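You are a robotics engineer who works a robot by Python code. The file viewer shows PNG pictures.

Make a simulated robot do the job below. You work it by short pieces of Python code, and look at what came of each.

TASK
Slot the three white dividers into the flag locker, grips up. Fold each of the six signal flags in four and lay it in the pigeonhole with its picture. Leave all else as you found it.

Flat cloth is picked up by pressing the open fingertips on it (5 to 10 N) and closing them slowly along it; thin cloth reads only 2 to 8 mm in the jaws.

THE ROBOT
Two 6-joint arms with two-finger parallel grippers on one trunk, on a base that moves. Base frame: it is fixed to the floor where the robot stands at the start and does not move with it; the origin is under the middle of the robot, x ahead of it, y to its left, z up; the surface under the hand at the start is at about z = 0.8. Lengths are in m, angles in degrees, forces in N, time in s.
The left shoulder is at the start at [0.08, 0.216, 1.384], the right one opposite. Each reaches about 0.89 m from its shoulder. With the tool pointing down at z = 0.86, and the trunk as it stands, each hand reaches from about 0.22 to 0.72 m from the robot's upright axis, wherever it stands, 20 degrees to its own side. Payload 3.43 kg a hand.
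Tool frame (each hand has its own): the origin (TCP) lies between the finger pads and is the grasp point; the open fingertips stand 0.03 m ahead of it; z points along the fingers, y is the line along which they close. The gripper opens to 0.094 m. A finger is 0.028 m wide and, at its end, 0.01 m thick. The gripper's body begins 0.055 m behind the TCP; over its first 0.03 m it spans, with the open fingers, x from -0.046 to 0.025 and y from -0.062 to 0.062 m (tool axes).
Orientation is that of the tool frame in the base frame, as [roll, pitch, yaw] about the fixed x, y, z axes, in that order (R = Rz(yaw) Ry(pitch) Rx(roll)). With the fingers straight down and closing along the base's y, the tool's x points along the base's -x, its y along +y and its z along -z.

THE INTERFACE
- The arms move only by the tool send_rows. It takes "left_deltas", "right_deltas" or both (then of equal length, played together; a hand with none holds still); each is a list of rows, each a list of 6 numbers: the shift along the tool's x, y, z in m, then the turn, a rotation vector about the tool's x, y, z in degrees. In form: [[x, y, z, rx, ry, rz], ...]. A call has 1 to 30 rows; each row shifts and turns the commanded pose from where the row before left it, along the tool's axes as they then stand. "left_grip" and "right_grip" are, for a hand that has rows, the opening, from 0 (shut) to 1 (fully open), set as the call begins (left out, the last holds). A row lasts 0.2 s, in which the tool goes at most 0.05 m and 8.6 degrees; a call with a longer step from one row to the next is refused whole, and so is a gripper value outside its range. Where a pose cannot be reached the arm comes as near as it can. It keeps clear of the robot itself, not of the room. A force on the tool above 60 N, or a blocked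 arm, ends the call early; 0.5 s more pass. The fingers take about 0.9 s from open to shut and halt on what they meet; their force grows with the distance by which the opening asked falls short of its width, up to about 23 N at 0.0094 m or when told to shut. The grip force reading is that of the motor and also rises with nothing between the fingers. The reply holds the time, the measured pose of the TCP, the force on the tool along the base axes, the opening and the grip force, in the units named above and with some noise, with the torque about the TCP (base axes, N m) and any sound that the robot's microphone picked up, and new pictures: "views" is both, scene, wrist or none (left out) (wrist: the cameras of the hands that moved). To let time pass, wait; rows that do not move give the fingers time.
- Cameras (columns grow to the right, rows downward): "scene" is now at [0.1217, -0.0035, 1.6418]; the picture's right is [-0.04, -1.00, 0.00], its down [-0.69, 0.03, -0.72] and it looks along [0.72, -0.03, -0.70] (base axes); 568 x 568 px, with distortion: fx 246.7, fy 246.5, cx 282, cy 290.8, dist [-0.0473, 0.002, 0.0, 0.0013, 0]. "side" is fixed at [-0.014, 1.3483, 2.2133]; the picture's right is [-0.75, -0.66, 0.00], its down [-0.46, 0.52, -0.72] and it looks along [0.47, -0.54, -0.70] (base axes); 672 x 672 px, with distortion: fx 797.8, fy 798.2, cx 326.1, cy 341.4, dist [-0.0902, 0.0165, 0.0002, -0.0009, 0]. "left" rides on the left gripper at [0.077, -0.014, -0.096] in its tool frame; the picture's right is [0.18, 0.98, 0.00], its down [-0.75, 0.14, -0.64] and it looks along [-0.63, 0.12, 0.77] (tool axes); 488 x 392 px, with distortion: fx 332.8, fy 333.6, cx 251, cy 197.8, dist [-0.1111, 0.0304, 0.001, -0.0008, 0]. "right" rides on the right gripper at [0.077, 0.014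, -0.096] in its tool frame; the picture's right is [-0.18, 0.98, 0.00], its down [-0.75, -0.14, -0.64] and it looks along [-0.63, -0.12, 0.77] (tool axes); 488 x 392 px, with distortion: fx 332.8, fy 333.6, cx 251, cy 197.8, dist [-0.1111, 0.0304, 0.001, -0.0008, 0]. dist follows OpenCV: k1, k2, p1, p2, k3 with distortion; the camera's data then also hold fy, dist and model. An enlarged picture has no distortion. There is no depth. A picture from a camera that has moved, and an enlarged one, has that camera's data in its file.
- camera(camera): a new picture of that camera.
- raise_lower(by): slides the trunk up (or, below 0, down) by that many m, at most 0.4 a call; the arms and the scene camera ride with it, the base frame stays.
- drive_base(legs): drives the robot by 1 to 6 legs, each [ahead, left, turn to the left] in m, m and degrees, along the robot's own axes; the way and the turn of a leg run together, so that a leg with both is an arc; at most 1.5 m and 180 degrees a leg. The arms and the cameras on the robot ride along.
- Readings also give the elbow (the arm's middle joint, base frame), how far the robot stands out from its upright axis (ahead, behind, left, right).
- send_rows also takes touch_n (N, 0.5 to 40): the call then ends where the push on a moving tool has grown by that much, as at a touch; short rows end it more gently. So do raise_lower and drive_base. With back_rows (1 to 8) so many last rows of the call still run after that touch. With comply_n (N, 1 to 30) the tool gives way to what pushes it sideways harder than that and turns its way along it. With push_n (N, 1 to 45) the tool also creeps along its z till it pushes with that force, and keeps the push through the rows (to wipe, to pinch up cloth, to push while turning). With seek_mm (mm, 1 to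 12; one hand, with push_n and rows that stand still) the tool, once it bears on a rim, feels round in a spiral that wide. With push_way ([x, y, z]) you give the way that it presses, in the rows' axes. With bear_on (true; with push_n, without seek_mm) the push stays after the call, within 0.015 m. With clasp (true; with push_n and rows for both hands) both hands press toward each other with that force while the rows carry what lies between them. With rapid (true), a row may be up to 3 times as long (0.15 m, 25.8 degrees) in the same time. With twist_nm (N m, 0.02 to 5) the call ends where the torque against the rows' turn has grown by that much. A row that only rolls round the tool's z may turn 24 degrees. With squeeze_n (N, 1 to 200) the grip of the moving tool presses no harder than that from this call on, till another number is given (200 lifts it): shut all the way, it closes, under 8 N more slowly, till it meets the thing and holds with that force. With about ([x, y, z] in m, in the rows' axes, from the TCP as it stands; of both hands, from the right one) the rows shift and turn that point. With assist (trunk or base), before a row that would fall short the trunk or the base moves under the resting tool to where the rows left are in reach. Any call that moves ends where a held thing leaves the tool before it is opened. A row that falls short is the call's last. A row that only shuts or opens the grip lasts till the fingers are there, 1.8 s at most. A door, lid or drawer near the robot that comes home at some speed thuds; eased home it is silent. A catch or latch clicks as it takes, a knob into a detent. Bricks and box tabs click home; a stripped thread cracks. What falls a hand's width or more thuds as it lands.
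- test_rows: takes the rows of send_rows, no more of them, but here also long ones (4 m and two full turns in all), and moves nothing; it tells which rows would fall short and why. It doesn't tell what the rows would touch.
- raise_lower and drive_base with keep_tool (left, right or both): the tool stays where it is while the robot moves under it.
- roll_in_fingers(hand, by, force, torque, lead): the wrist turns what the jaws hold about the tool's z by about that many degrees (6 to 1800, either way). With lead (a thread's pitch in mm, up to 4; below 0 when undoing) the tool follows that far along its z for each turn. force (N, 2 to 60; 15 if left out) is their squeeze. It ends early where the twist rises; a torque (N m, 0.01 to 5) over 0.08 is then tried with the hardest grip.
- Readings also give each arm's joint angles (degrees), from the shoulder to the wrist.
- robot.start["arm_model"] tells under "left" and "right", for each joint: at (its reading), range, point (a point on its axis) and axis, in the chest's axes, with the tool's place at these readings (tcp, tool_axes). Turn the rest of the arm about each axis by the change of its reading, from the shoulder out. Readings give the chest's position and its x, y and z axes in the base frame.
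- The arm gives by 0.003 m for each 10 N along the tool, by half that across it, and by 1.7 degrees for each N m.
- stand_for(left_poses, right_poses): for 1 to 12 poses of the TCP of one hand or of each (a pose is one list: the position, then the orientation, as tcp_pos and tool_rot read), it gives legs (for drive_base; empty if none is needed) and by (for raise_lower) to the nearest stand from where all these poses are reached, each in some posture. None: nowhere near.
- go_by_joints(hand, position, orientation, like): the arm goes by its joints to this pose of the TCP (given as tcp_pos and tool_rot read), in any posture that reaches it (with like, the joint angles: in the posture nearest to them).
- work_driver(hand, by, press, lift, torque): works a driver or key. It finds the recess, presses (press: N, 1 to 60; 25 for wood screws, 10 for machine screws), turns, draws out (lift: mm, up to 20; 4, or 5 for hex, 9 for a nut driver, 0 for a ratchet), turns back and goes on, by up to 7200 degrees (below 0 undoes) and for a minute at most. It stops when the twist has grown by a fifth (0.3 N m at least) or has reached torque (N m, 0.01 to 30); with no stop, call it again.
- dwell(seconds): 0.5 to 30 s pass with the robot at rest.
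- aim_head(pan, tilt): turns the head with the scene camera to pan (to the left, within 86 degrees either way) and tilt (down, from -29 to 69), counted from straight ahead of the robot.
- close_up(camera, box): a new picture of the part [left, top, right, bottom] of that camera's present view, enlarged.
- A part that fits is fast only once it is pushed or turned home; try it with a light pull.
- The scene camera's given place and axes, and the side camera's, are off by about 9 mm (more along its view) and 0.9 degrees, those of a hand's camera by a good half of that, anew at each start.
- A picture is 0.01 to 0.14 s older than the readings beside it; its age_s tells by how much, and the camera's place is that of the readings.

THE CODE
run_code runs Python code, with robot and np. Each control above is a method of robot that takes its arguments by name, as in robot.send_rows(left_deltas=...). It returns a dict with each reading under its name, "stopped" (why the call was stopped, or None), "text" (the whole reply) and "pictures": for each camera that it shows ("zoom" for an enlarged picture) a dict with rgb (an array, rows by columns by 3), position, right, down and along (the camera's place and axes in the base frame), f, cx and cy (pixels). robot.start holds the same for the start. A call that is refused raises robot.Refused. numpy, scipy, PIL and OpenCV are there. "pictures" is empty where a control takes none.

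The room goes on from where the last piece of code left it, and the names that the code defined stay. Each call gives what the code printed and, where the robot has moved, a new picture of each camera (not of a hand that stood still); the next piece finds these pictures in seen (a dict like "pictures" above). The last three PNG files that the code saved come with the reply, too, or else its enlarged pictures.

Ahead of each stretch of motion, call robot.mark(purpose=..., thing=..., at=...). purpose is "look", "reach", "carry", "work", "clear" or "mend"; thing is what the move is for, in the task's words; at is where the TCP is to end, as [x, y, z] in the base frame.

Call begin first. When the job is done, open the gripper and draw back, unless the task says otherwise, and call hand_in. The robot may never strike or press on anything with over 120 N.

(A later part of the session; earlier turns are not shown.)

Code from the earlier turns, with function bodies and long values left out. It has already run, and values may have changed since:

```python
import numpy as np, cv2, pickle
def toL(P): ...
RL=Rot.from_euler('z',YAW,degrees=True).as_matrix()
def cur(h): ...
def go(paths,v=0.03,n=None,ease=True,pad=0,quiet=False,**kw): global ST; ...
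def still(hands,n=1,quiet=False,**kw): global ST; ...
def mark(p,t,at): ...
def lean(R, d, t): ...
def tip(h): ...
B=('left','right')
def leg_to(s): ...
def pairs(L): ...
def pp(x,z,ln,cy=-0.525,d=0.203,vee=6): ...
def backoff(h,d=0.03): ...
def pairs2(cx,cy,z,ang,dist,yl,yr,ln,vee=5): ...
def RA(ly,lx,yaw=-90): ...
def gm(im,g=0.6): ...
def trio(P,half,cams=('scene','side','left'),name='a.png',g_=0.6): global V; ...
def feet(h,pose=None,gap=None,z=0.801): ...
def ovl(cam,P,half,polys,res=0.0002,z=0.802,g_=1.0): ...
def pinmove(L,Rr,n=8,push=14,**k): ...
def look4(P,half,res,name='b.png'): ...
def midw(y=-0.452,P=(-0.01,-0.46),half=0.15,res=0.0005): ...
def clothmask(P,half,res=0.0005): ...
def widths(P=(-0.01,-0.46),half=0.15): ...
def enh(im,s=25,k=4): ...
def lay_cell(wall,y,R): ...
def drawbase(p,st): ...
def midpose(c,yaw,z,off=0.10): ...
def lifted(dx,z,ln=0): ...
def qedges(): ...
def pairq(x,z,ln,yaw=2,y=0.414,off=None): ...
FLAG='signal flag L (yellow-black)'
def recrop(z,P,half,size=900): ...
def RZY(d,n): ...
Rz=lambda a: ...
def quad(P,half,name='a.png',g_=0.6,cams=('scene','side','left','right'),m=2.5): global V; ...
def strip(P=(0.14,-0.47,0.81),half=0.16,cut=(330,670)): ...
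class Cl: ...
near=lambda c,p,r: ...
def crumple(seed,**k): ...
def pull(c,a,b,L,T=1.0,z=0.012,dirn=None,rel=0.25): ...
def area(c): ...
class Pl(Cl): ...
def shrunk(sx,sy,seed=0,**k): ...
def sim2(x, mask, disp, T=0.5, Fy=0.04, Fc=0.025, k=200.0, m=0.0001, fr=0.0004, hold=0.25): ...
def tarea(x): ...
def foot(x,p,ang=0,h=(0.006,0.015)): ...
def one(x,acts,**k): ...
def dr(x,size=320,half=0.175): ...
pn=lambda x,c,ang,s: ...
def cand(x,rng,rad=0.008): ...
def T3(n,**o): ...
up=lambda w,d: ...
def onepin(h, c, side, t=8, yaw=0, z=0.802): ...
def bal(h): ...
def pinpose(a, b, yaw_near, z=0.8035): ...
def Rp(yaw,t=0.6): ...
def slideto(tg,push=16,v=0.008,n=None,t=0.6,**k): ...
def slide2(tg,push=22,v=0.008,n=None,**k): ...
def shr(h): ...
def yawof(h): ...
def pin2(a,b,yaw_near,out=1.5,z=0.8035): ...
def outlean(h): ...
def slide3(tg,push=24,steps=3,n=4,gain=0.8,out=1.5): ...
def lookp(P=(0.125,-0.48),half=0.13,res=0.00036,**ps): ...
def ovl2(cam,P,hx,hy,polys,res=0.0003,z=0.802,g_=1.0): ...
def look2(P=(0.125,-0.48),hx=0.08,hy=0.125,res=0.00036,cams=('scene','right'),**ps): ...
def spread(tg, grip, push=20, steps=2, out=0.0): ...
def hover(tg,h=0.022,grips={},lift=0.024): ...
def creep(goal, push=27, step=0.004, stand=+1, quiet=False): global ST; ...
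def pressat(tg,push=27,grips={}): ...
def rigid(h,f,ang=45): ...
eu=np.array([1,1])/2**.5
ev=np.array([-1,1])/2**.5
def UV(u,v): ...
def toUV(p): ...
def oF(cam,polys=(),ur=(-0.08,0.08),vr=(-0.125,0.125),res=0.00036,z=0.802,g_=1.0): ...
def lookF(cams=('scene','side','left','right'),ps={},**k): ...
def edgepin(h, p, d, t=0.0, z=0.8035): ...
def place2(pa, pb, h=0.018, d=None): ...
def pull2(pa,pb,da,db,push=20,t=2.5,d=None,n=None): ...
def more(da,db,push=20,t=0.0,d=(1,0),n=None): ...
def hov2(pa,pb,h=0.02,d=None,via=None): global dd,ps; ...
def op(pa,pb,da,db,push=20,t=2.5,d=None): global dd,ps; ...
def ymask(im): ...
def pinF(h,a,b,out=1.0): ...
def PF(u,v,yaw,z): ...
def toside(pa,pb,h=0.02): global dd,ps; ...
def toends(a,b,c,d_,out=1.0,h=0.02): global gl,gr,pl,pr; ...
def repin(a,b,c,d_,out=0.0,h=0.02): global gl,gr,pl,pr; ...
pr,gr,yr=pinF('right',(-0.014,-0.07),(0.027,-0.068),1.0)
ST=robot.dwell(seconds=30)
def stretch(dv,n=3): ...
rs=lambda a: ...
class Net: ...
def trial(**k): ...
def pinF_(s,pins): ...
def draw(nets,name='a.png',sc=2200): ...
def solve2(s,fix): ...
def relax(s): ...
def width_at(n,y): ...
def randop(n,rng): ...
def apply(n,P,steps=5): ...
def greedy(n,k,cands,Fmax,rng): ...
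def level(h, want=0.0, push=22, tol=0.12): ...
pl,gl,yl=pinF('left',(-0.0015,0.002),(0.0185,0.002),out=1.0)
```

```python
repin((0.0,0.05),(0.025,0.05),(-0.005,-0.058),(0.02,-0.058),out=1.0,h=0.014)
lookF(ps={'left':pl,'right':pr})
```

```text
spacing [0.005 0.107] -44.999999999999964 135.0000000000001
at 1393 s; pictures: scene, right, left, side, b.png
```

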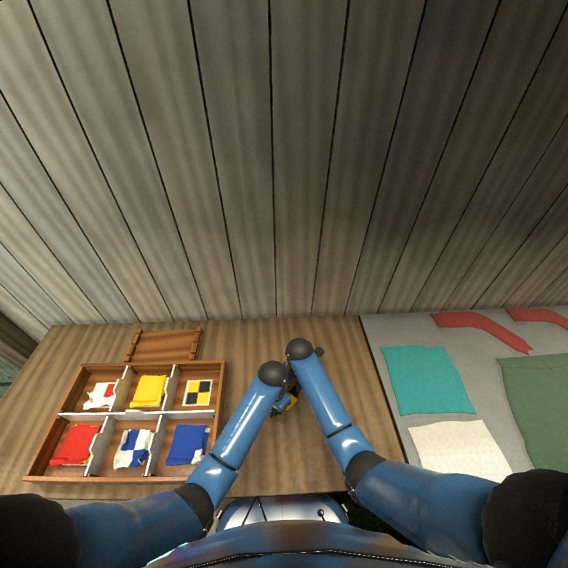

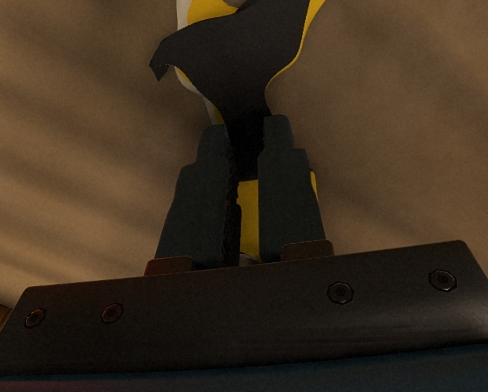

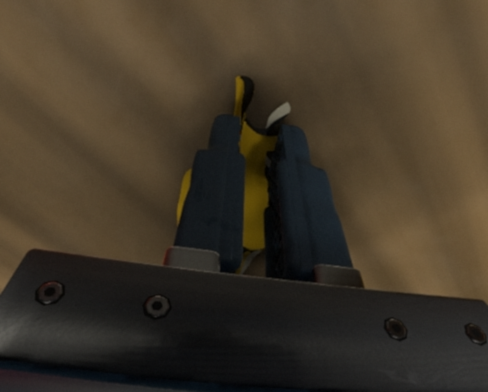

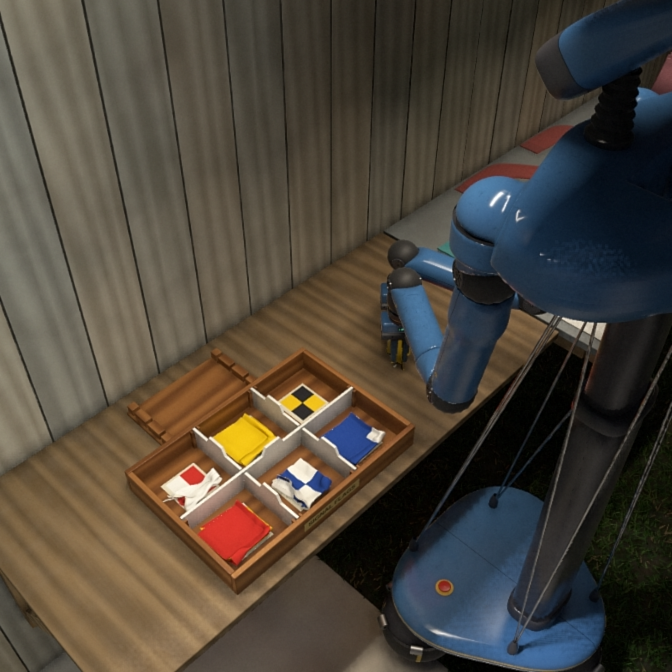

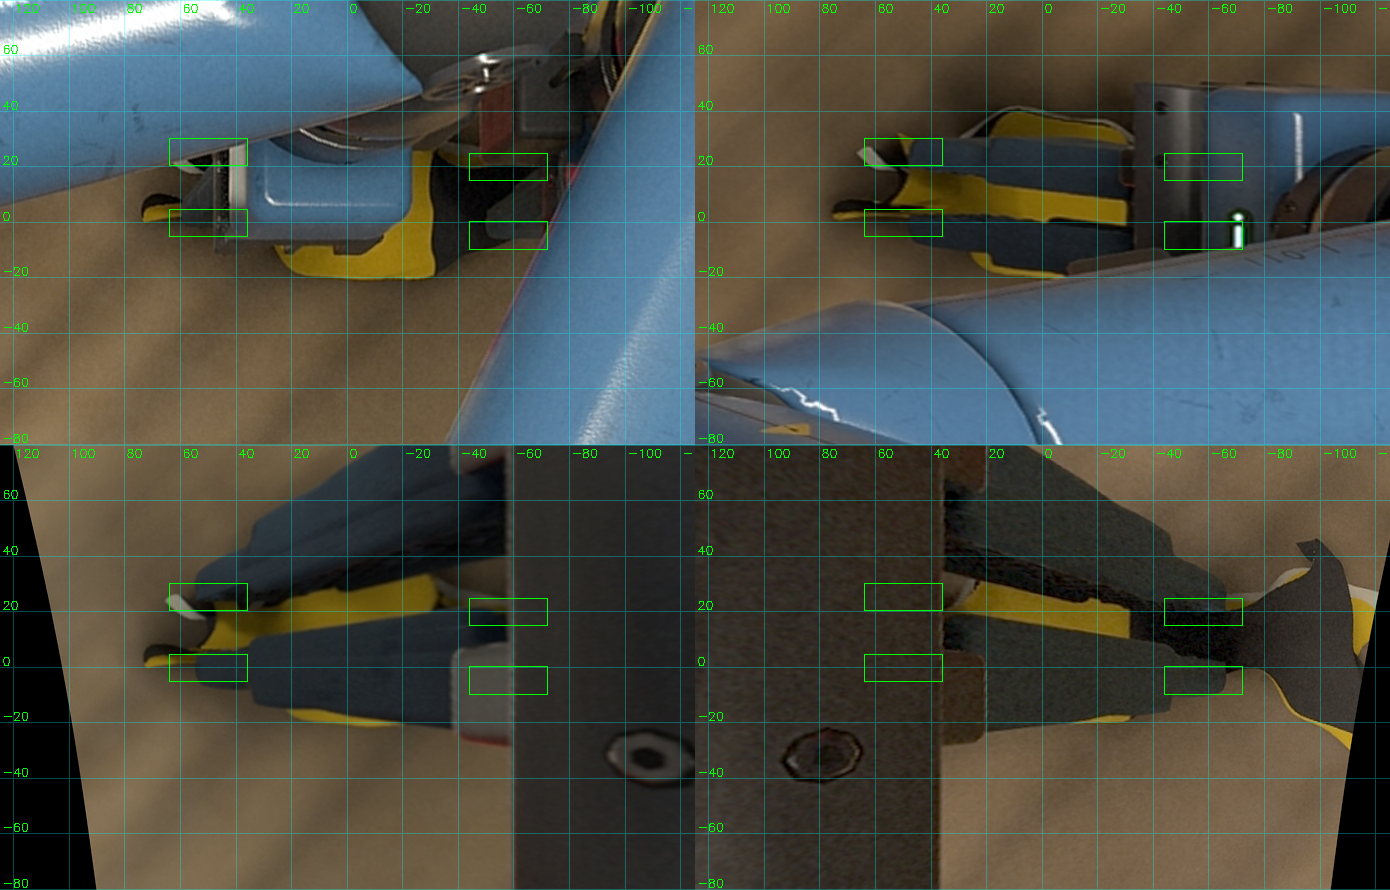

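```python
def press4(a,b,c,d_,out=1.0,push=22):
    global pl,pr,gl,gr
    pl,gl,yl=pinF('left',a,b,out); pr,gr,yr=pinF('right',c,d_,out)
    mark('mend',FLAG,toL(pl[0]))
    k={}
    if abs(gl*0.094-ST['left_finger_gap'])>0.003: k['left_grip']=gl
    if abs(gr*0.094-ST['right_finger_gap'])>0.003: k['right_grip']=gr
    go({'left':[up(pl,0.008),pl],'right':[up(pr,0.008),pr]},v=0.007 if k else 0.012,quiet=True,**k)
    still(B,4,push_n=push,quiet=True)
    for h in B: bal(h)
def tilt_of(h):
    p,R=cur(h); e=RL.T@R[:,1]; s=np.sign(e[:2]@eu) if abs(e[:2]@eu)>0.5 else np.sign(e[:2]@ev); return np.degrees(s*e[2]),s,e
def open4(dl,dr,vl=0,vr=0,push=22,n=4):
    # open both hands by dl, dr, shift them outward by vl, vr, and keep the tips level
    w={}; k={}
    for h,d,sv in(('left',dl,vl),('right',dr,-vr)):
        p,R=cur(h); t,s,e=tilt_of(h); Rn=lean(R,-s*e[:2],float(np.clip(t,-0.8,0.8))) if abs(t)>0.12 else R
        w[h]=[(p+0.03*R[:,2]-0.03*Rn[:,2]+RL@np.array([*(sv*ev),0]),Rn)]
        if d: k[h+'_grip']=float(min(1,(ST[h+'_finger_gap']+d+0.002)/0.094))
    mark('mend',FLAG,toL(w['left'][0][0]))
    go(w,n=n,push_n=push,quiet=True,**k)
    for h in B: bal(h); print('   uv',toUV(tip(h)).round(4))
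press4((0.0,0.051),(0.025,0.051),(-0.0035,-0.061),(0.0205,-0.061))
open4(0.013,0.013)
lookF()
```

```text
left F [-0.4  5.6 23.7] load share to the far/left finger -1.72 tilt 0.20 tip [ 0.0128 -0.4302  0.8012] gap 0.0152
right F [ 1.4 -3.1 20.7] load share to the far/left finger -1.50 tilt 0.10 tip [ 0.0888 -0.5118  0.8013] gap 0.0148
left F [ 0.5  4.1 22.9] load share to the far/left finger -1.04 tilt -0.10 tip [ 0.0138 -0.4311  0.801 ] gap 0.0292
   uv [0.0125 0.0496]
right F [ 3.2  0.3 20.9] load share to the far/left finger -1.00 tilt 0.10 tip [ 0.0897 -0.5103  0.8012] gap 0.0288
   uv [ 0.0101 -0.0601]
at 1397 s; pictures: scene, right, left, side, b.png
```

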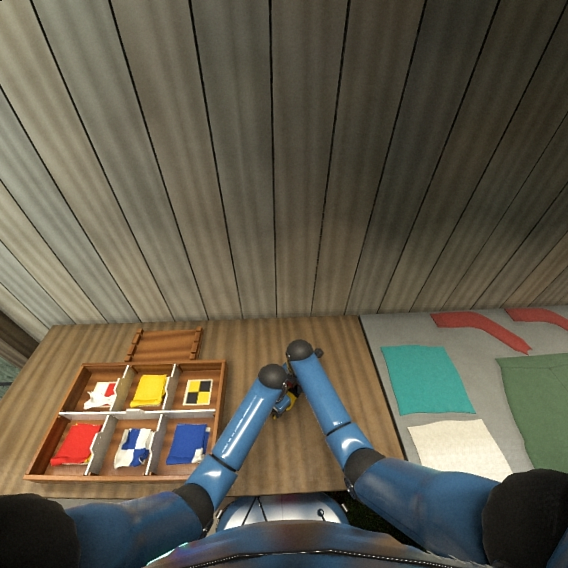

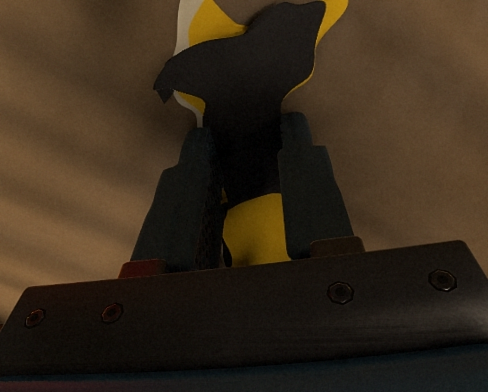

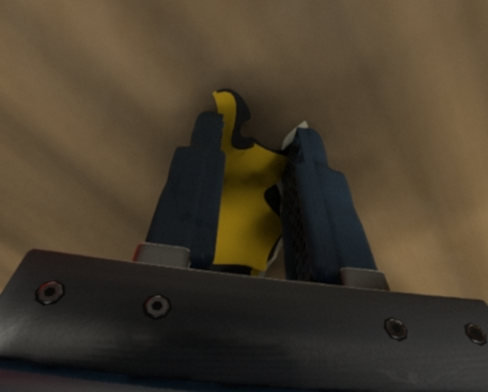

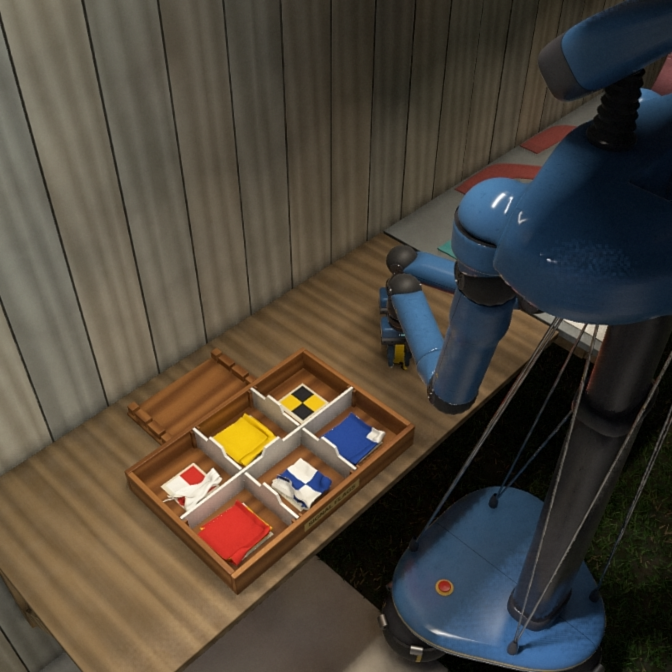

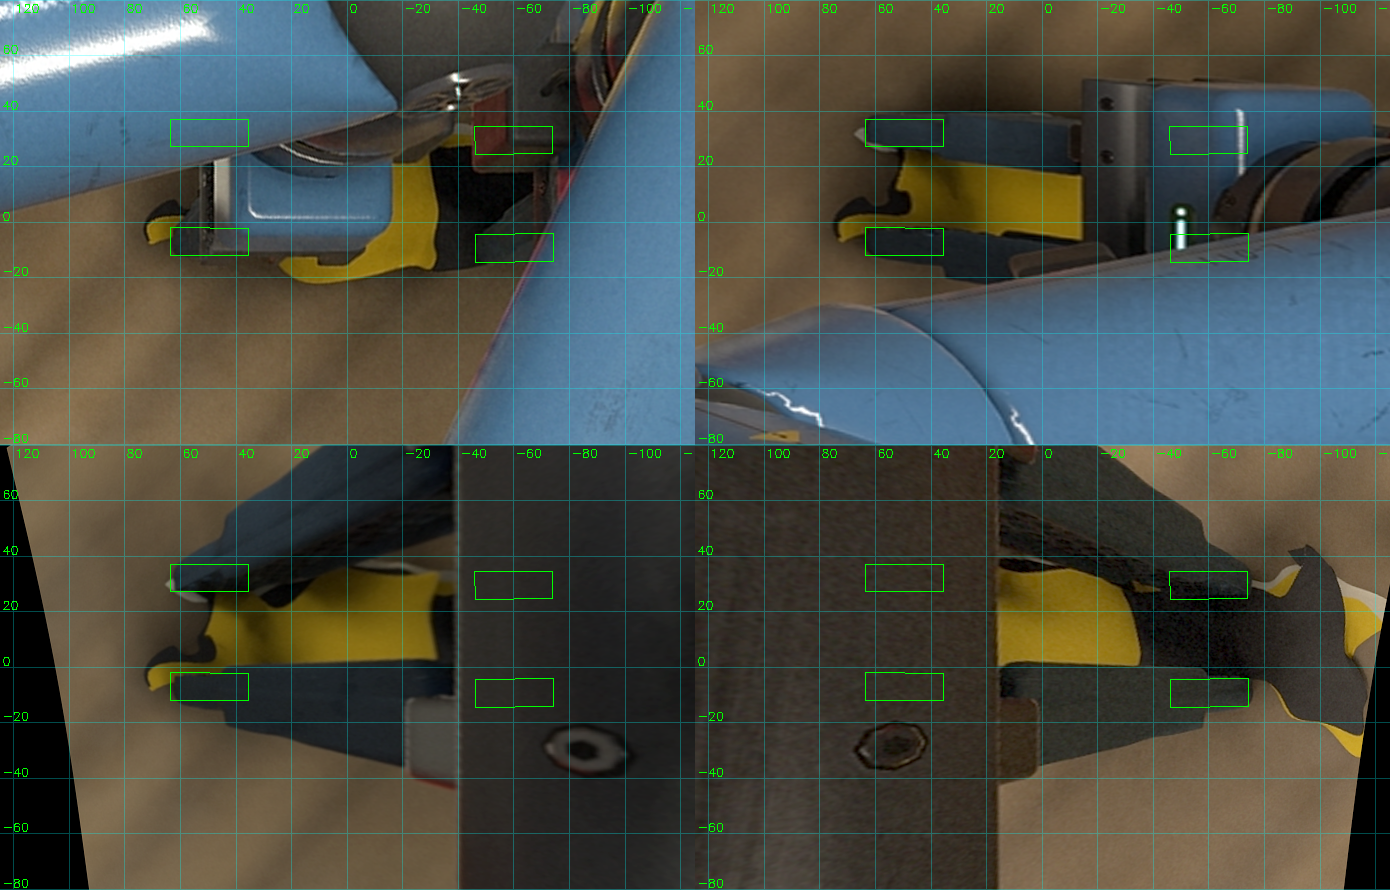

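```python
open4(0.013,0.013,0.004,0.0)
open4(0.013,0.012,0.004,0.0)
lookF()
```

```text
left F [ 5.7 -1.4 21.7] load share to the far/left finger -0.84 tilt -0.00 tip [ 0.0132 -0.43    0.8009] gap 0.0436
   uv [0.0128 0.0508]
right F [ 4.1  4.5 21.8] load share to the far/left finger -1.28 tilt 0.00 tip [ 0.0907 -0.5097  0.8011] gap 0.0428
   uv [ 0.0113 -0.0604]
left F [ 6.4 -3.1 22.9] load share to the far/left finger -0.37 tilt -0.10 tip [ 0.0108 -0.4285  0.8009] gap 0.0578
   uv [0.0122 0.0535]
right F [ 3.5  3.2 21.9] load share to the far/left finger -1.17 tilt -0.40 tip [ 0.0909 -0.5098  0.8009] gap 0.0558
   uv [ 0.0114 -0.0606]
at 1402 s; pictures: scene, right, left, side, b.png
```

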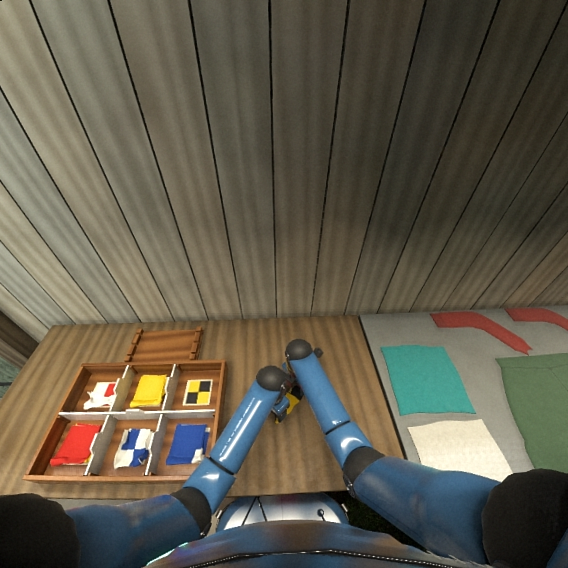

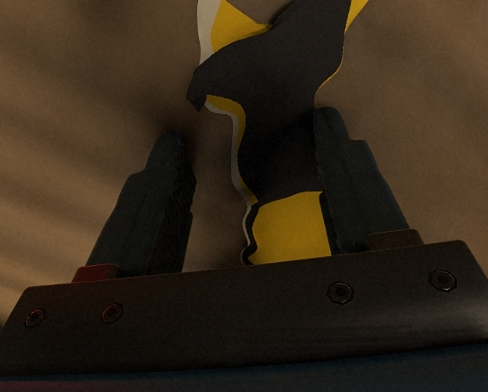

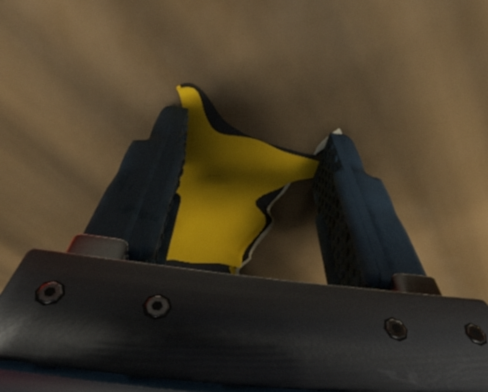

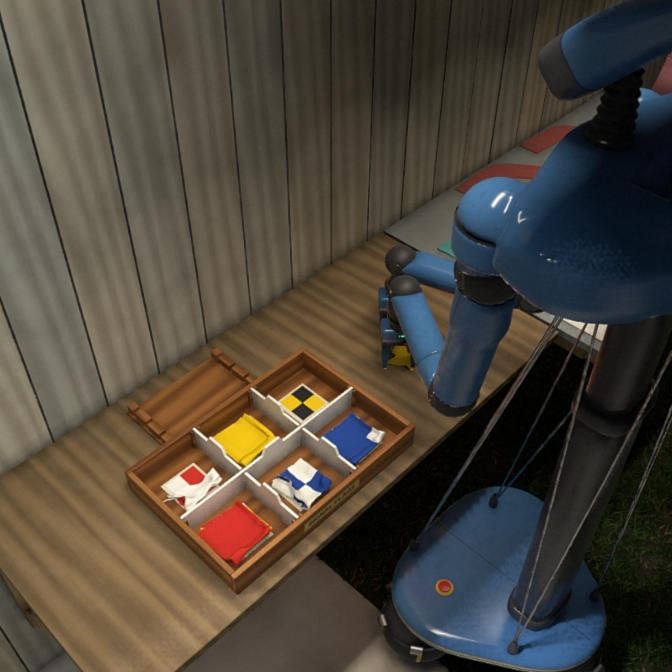

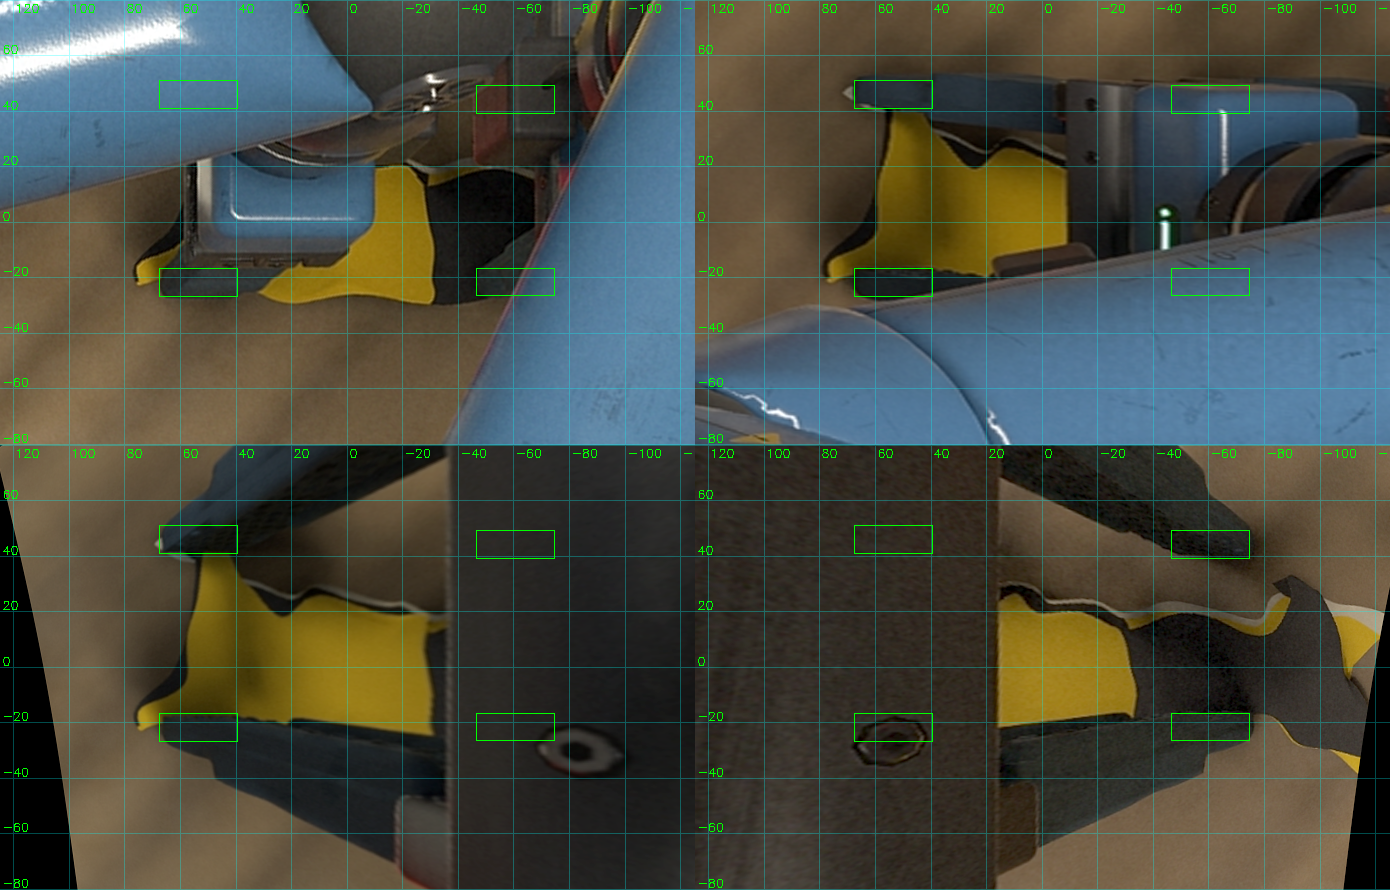

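```python
def repin1(h,a,b,out=1.0,hh=0.012):
    global pl,pr,gl,gr
    w,g,y=pinF(h,a,b,out)
    if h=='left': pl,gl=w,g
    else: pr,gr=w,g
    o='right' if h=='left' else 'left'; sp=abs(toUV(toL(w[0]))[1]-toUV(tip(o))[1]); print('spacing',sp); assert sp>0.1045
    mark('mend',FLAG,toL(w[0]))
    if tip(h)[2]<0.81: go({h:[(cur(h)[0]+np.array([0,0,0.024]),cur(h)[1])]},v=0.012,quiet=True)
    go({h:[up(w,hh)]},v=0.016,quiet=True,pad=2,**{h+'_grip':g})
    if ST['stopped']: print('STOP',ST['stopped'])
repin1('right',(-0.021,-0.06),(0.012,-0.06),hh=0.018)
lookF(ps={'right':pr})
```

```text
spacing 0.11298741406566361
at 1406 s; pictures: scene, right, side, b.png
```

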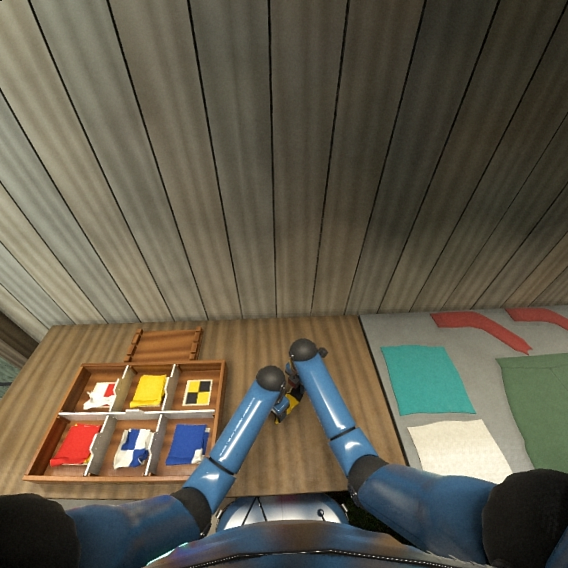

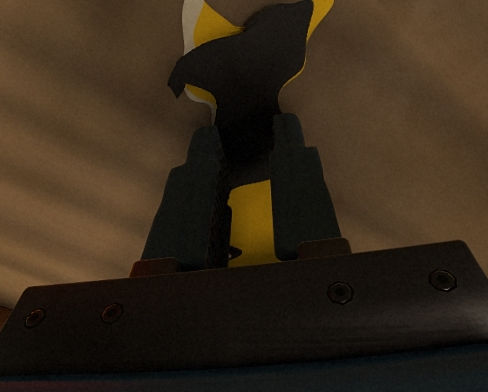

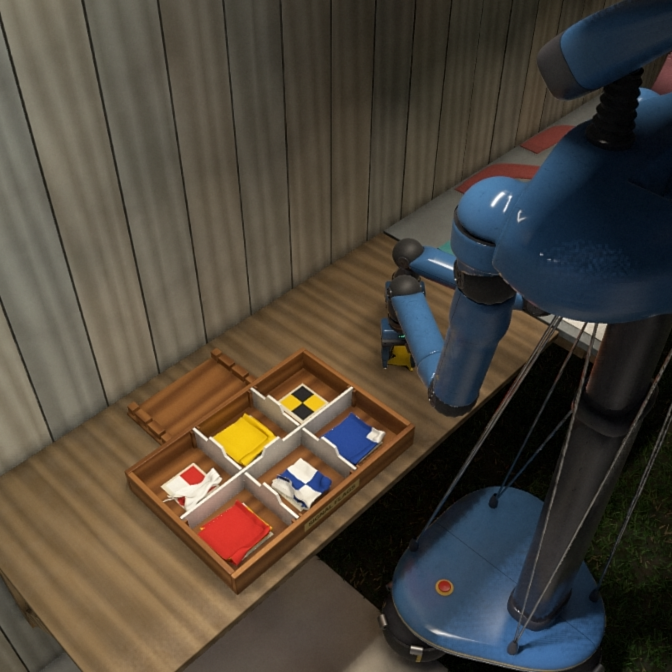

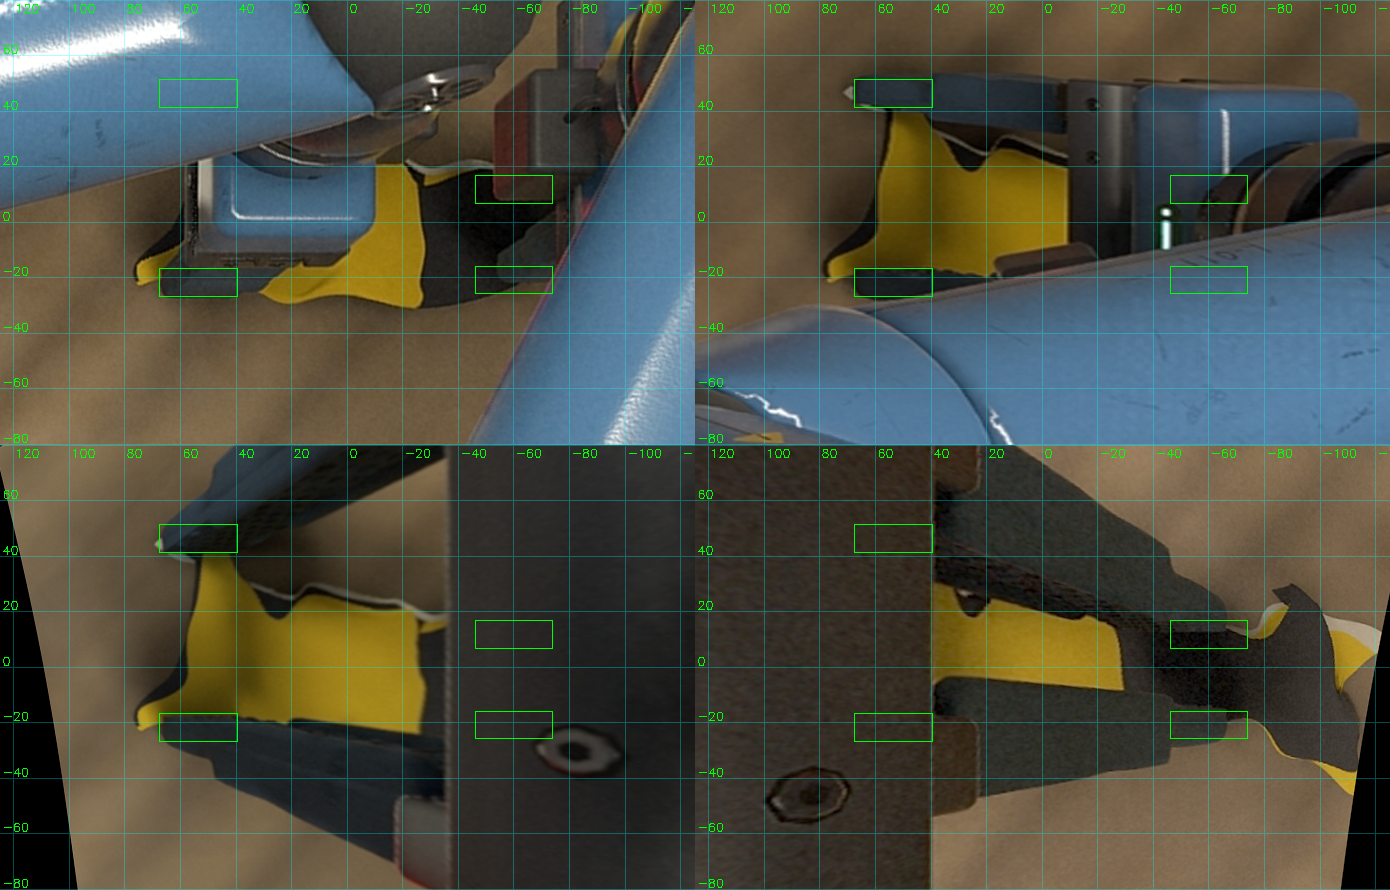

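```python
def press1(h,a,b,out=1.0,push=22):
    global pl,pr,gl,gr
    w,g,y=pinF(h,a,b,out); mark('mend',FLAG,toL(w[0])); k={}
    if abs(g*0.094-ST[h+'_finger_gap'])>0.003: k[h+'_grip']=g
    go({h:[up(w,0.008),w]},v=0.007 if k else 0.012,quiet=True,**k)
    still([h],4,push_n=push,quiet=True); bal(h)
def widen(tg,steps=3,push=22,want=0.0):
    # tg: hand -> (near pin's shift outward, far pin's shift outward, shift along v)
    g0={h:ST[h+'_finger_gap'] for h in tg}; c0={h:toUV(tip(h)) for h in tg}
    h0=list(tg)[0]; mark('mend',FLAG,[*UV(c0[h0][0]+(tg[h0][1]-tg[h0][0])/2,c0[h0][1]+tg[h0][2]),0.831])
    for i in range(1,steps+1):
        f=i/steps; w={}; k={}
        for h,(dn,df,dv) in tg.items():
            p,R=cur(h); t,s,e=tilt_of(h); t-=want; Rn=lean(R,-s*e[:2],float(np.clip(t,-0.6,0.6))) if abs(t)>0.12 else R
            du=(df-dn)/2/steps
            w[h]=[(p+0.03*R[:,2]-0.03*Rn[:,2]+RL@np.array([*(du*eu+dv/steps*ev),0]),Rn)]
            if dn+df: k[h+'_grip']=float(min(1,(g0[h]+f*(dn+df)+0.001)/0.094))
        go(w,n=2,pad=1,push_n=push,quiet=True,**k)
        for h in tg:
            off,Fz,yv=shr(h); t,s,e=tilt_of(h); F=RL.T@np.array(ST[h+'_ft_force'])
            print(h,'Fu %.1f Fv %.1f Fz %.1f off %.3f tilt %.2f'%(F[:2]@eu,F[:2]@ev,F[2],s*off,t),toUV(tip(h)).round(4),ST[h+'_finger_gap'])
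        if ST['stopped']: print('STOP',ST['stopped']); break
press1('right',(-0.0195,-0.06),(0.009,-0.06))
widen({'right':(0.0,0.018,0)},steps=2)
lookF(cams=('scene','right'))
```

```text
right F [ 0.8 -3.8 22.4] load share to the far/left finger -0.75 tilt -0.00 tip [ 0.0791 -0.5208  0.8013] gap 0.0188
right Fu -4.1 Fv -2.5 Fz 21.4 off -0.003 tilt -0.00 [-0.0009 -0.0599] 0.0284
right Fu -3.4 Fv -2.0 Fz 22.5 off -0.004 tilt 0.00 [ 0.0039 -0.0601] 0.0368
at 1410 s; pictures: scene, right, side, b.png
```

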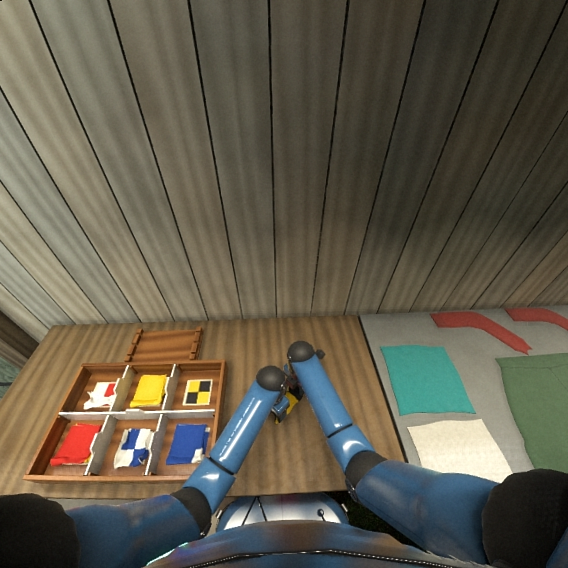

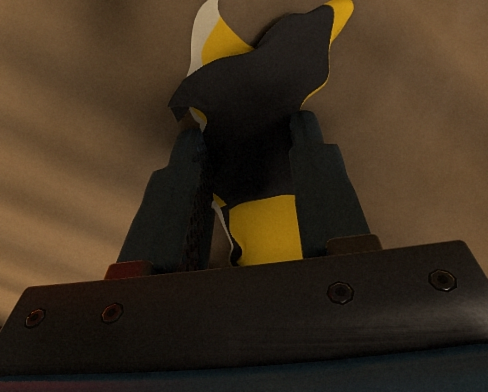

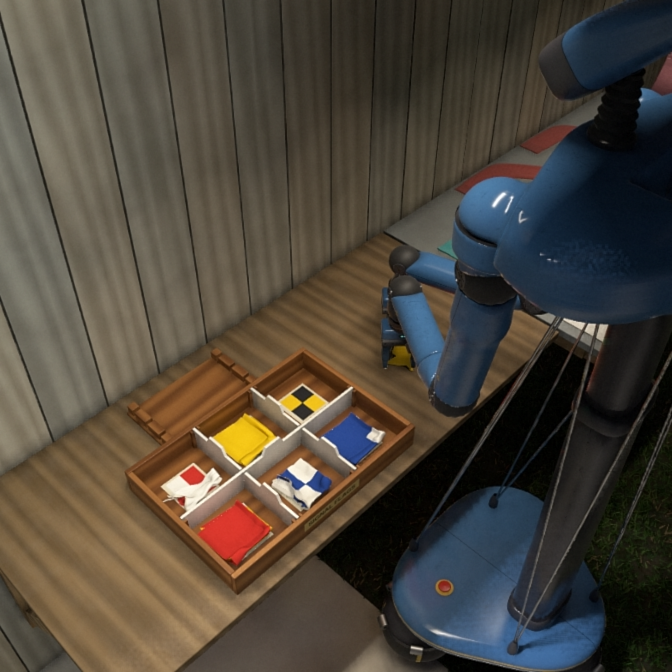

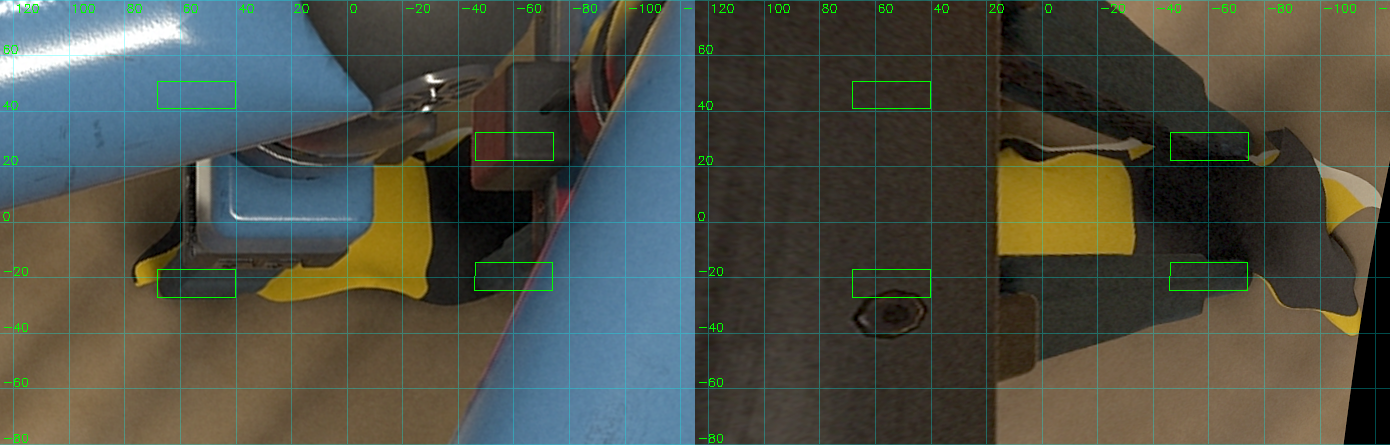

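```python
widen({'right':(0.0,0.018,0)},steps=2)
lookF(cams=('scene','right','left','side'))
```

```text
right Fu -3.4 Fv -0.7 Fz 22.3 off -0.010 tilt -0.10 [ 0.0078 -0.06  ] 0.0468
right Fu -1.5 Fv -1.7 Fz 21.3 off -0.029 tilt -0.60 [ 0.0122 -0.06  ] 0.056
at 1411 s; pictures: scene, right, side, b.png
```

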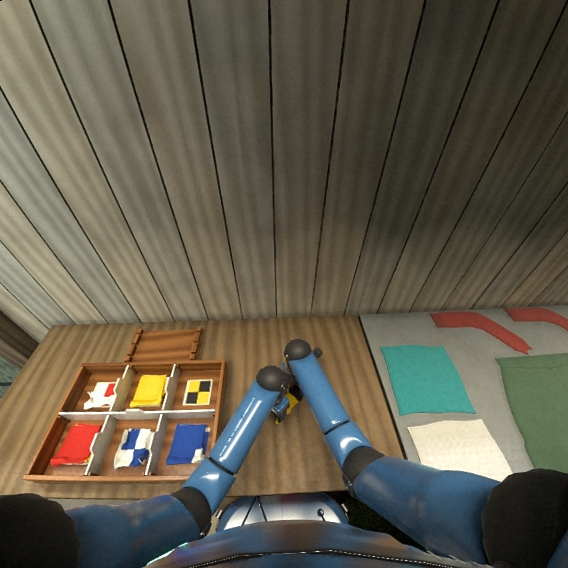

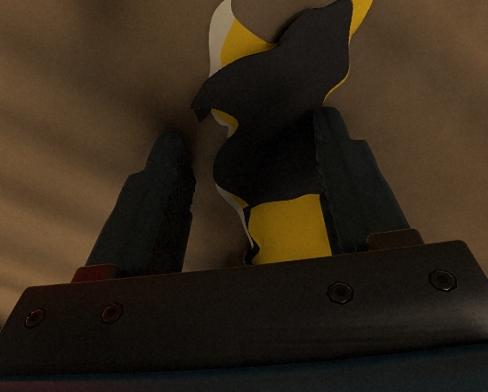

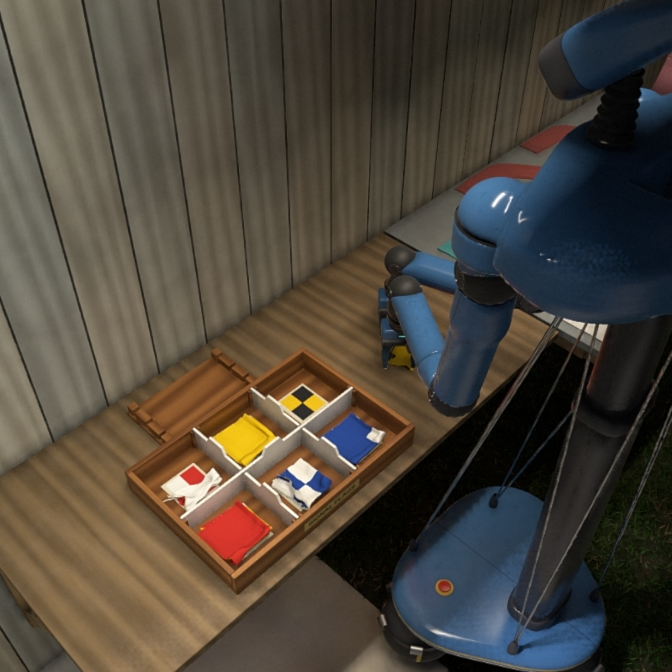

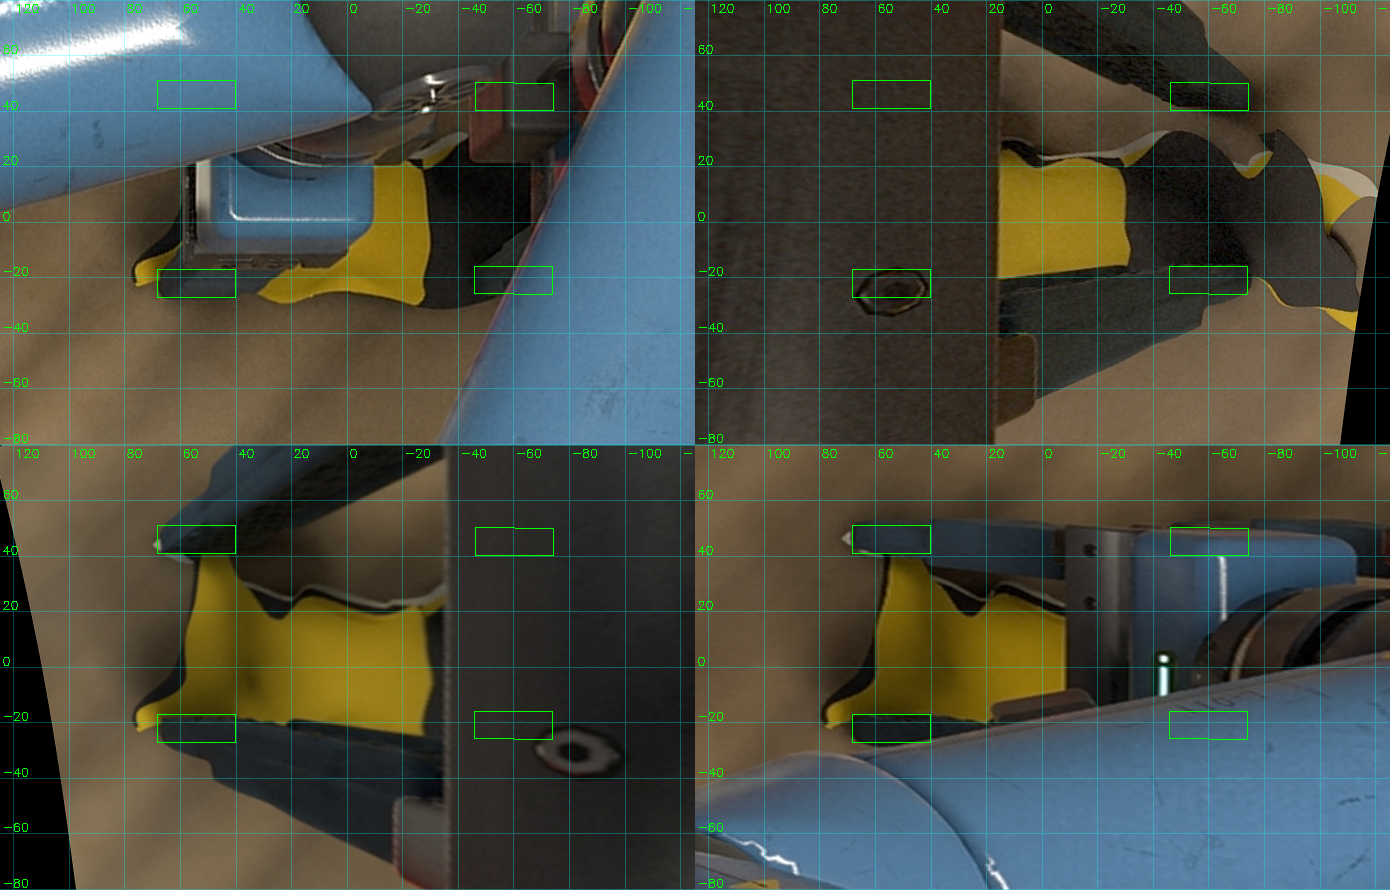

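```python
repin((-0.024,0.015),(0.017,0.015),(-0.027,-0.092),(0.021,-0.092),out=1.0,h=0.02)
lookF(ps={'left':pl,'right':pr})
```

```text
spacing [-0.0005  0.106 ] -45.00000000000002 135.0
at 1415 s; pictures: scene, right, left, side, b.png
```

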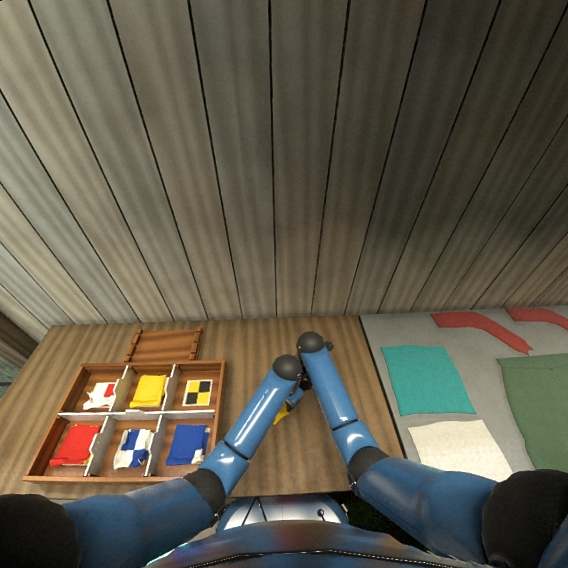

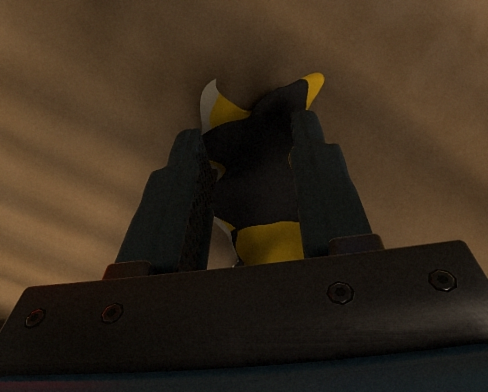

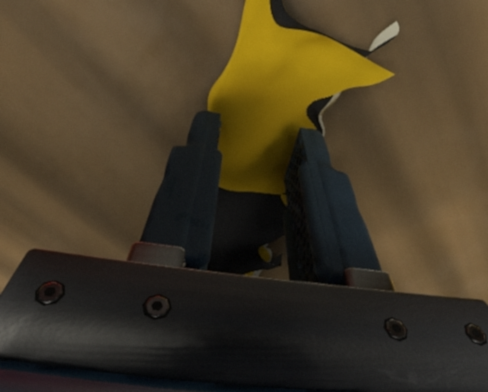

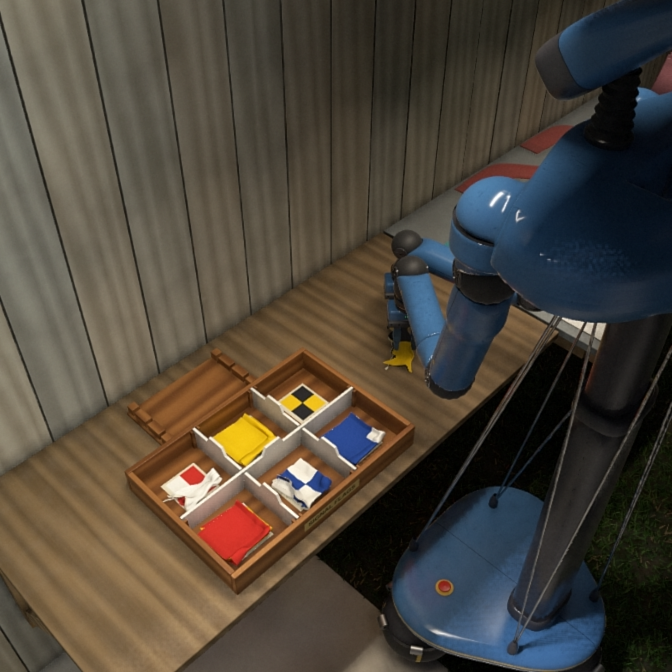

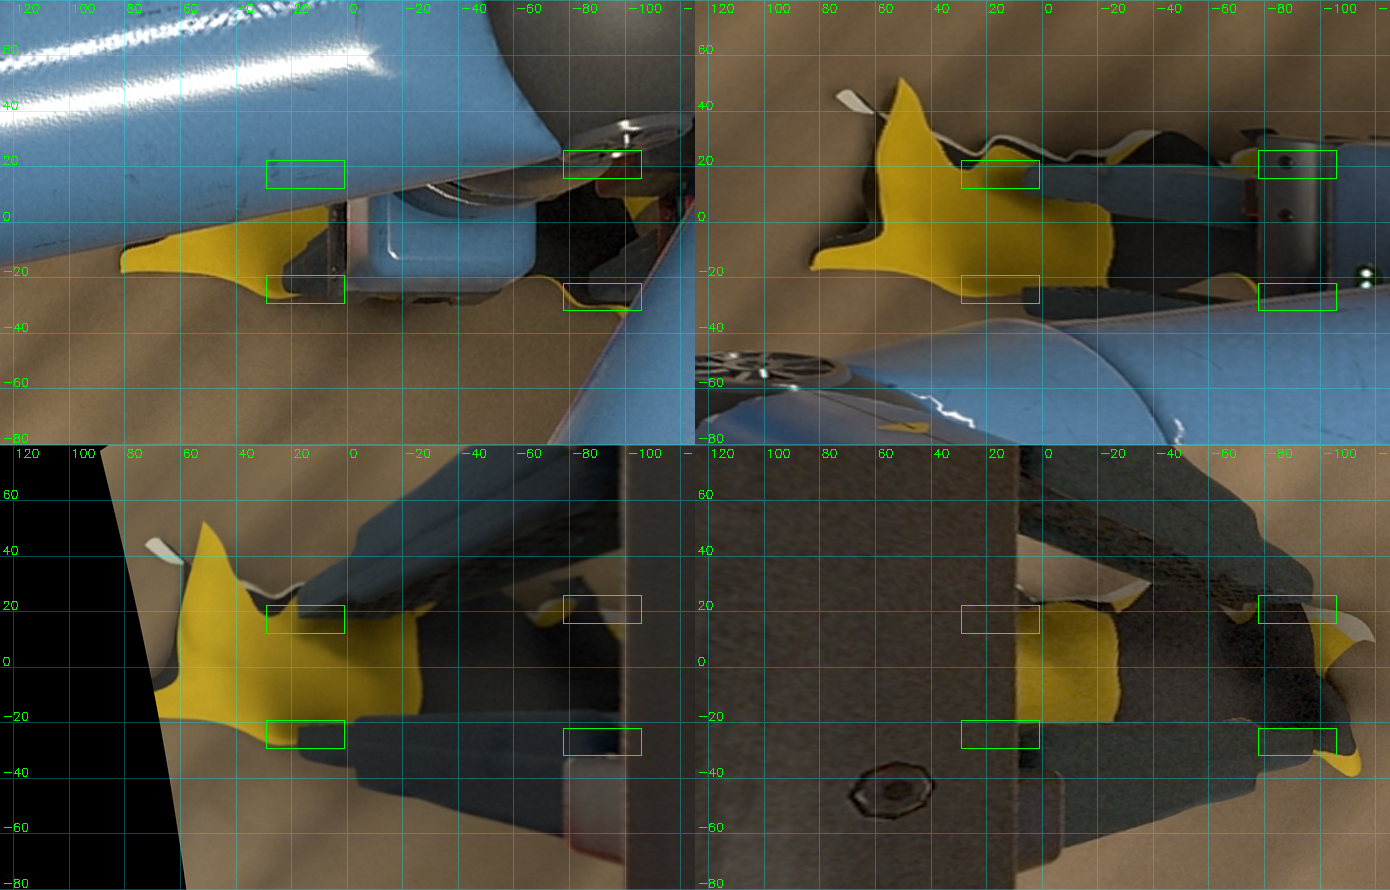

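```python
press4((-0.0225,0.018),(0.019,0.018),(-0.026,-0.089),(0.02,-0.089),push=27)
widen({'left':(0,0.018,0.003),'right':(0,0.018,-0.004)},steps=2,push=27,want=-0.1)
lookF()
```

```text
left F [ 2.1  4.4 25.8] load share to the far/left finger -0.68 tilt 0.20 tip [ 0.0266 -0.4642  0.8011] gap 0.031
right F [-2.4 -2.6 28.1] load share to the far/left finger -0.25 tilt 0.30 tip [ 0.1011 -0.5395  0.8013] gap 0.0376
left Fu -1.2 Fv 0.4 Fz 24.8 off -0.004 tilt -0.00 [0.0009 0.0172] 0.0396
right Fu -5.5 Fv 0.2 Fz 27.0 off 0.002 tilt 0.10 [ 0.001  -0.0891] 0.0468
left Fu -6.2 Fv -2.5 Fz 26.0 off 0.006 tilt -0.10 [0.0039 0.0176] 0.0484
right Fu -0.8 Fv 3.6 Fz 26.2 off -0.011 tilt 0.10 [ 0.0053 -0.0907] 0.0552
at 1419 s; pictures: scene, right, left, side, b.png
```

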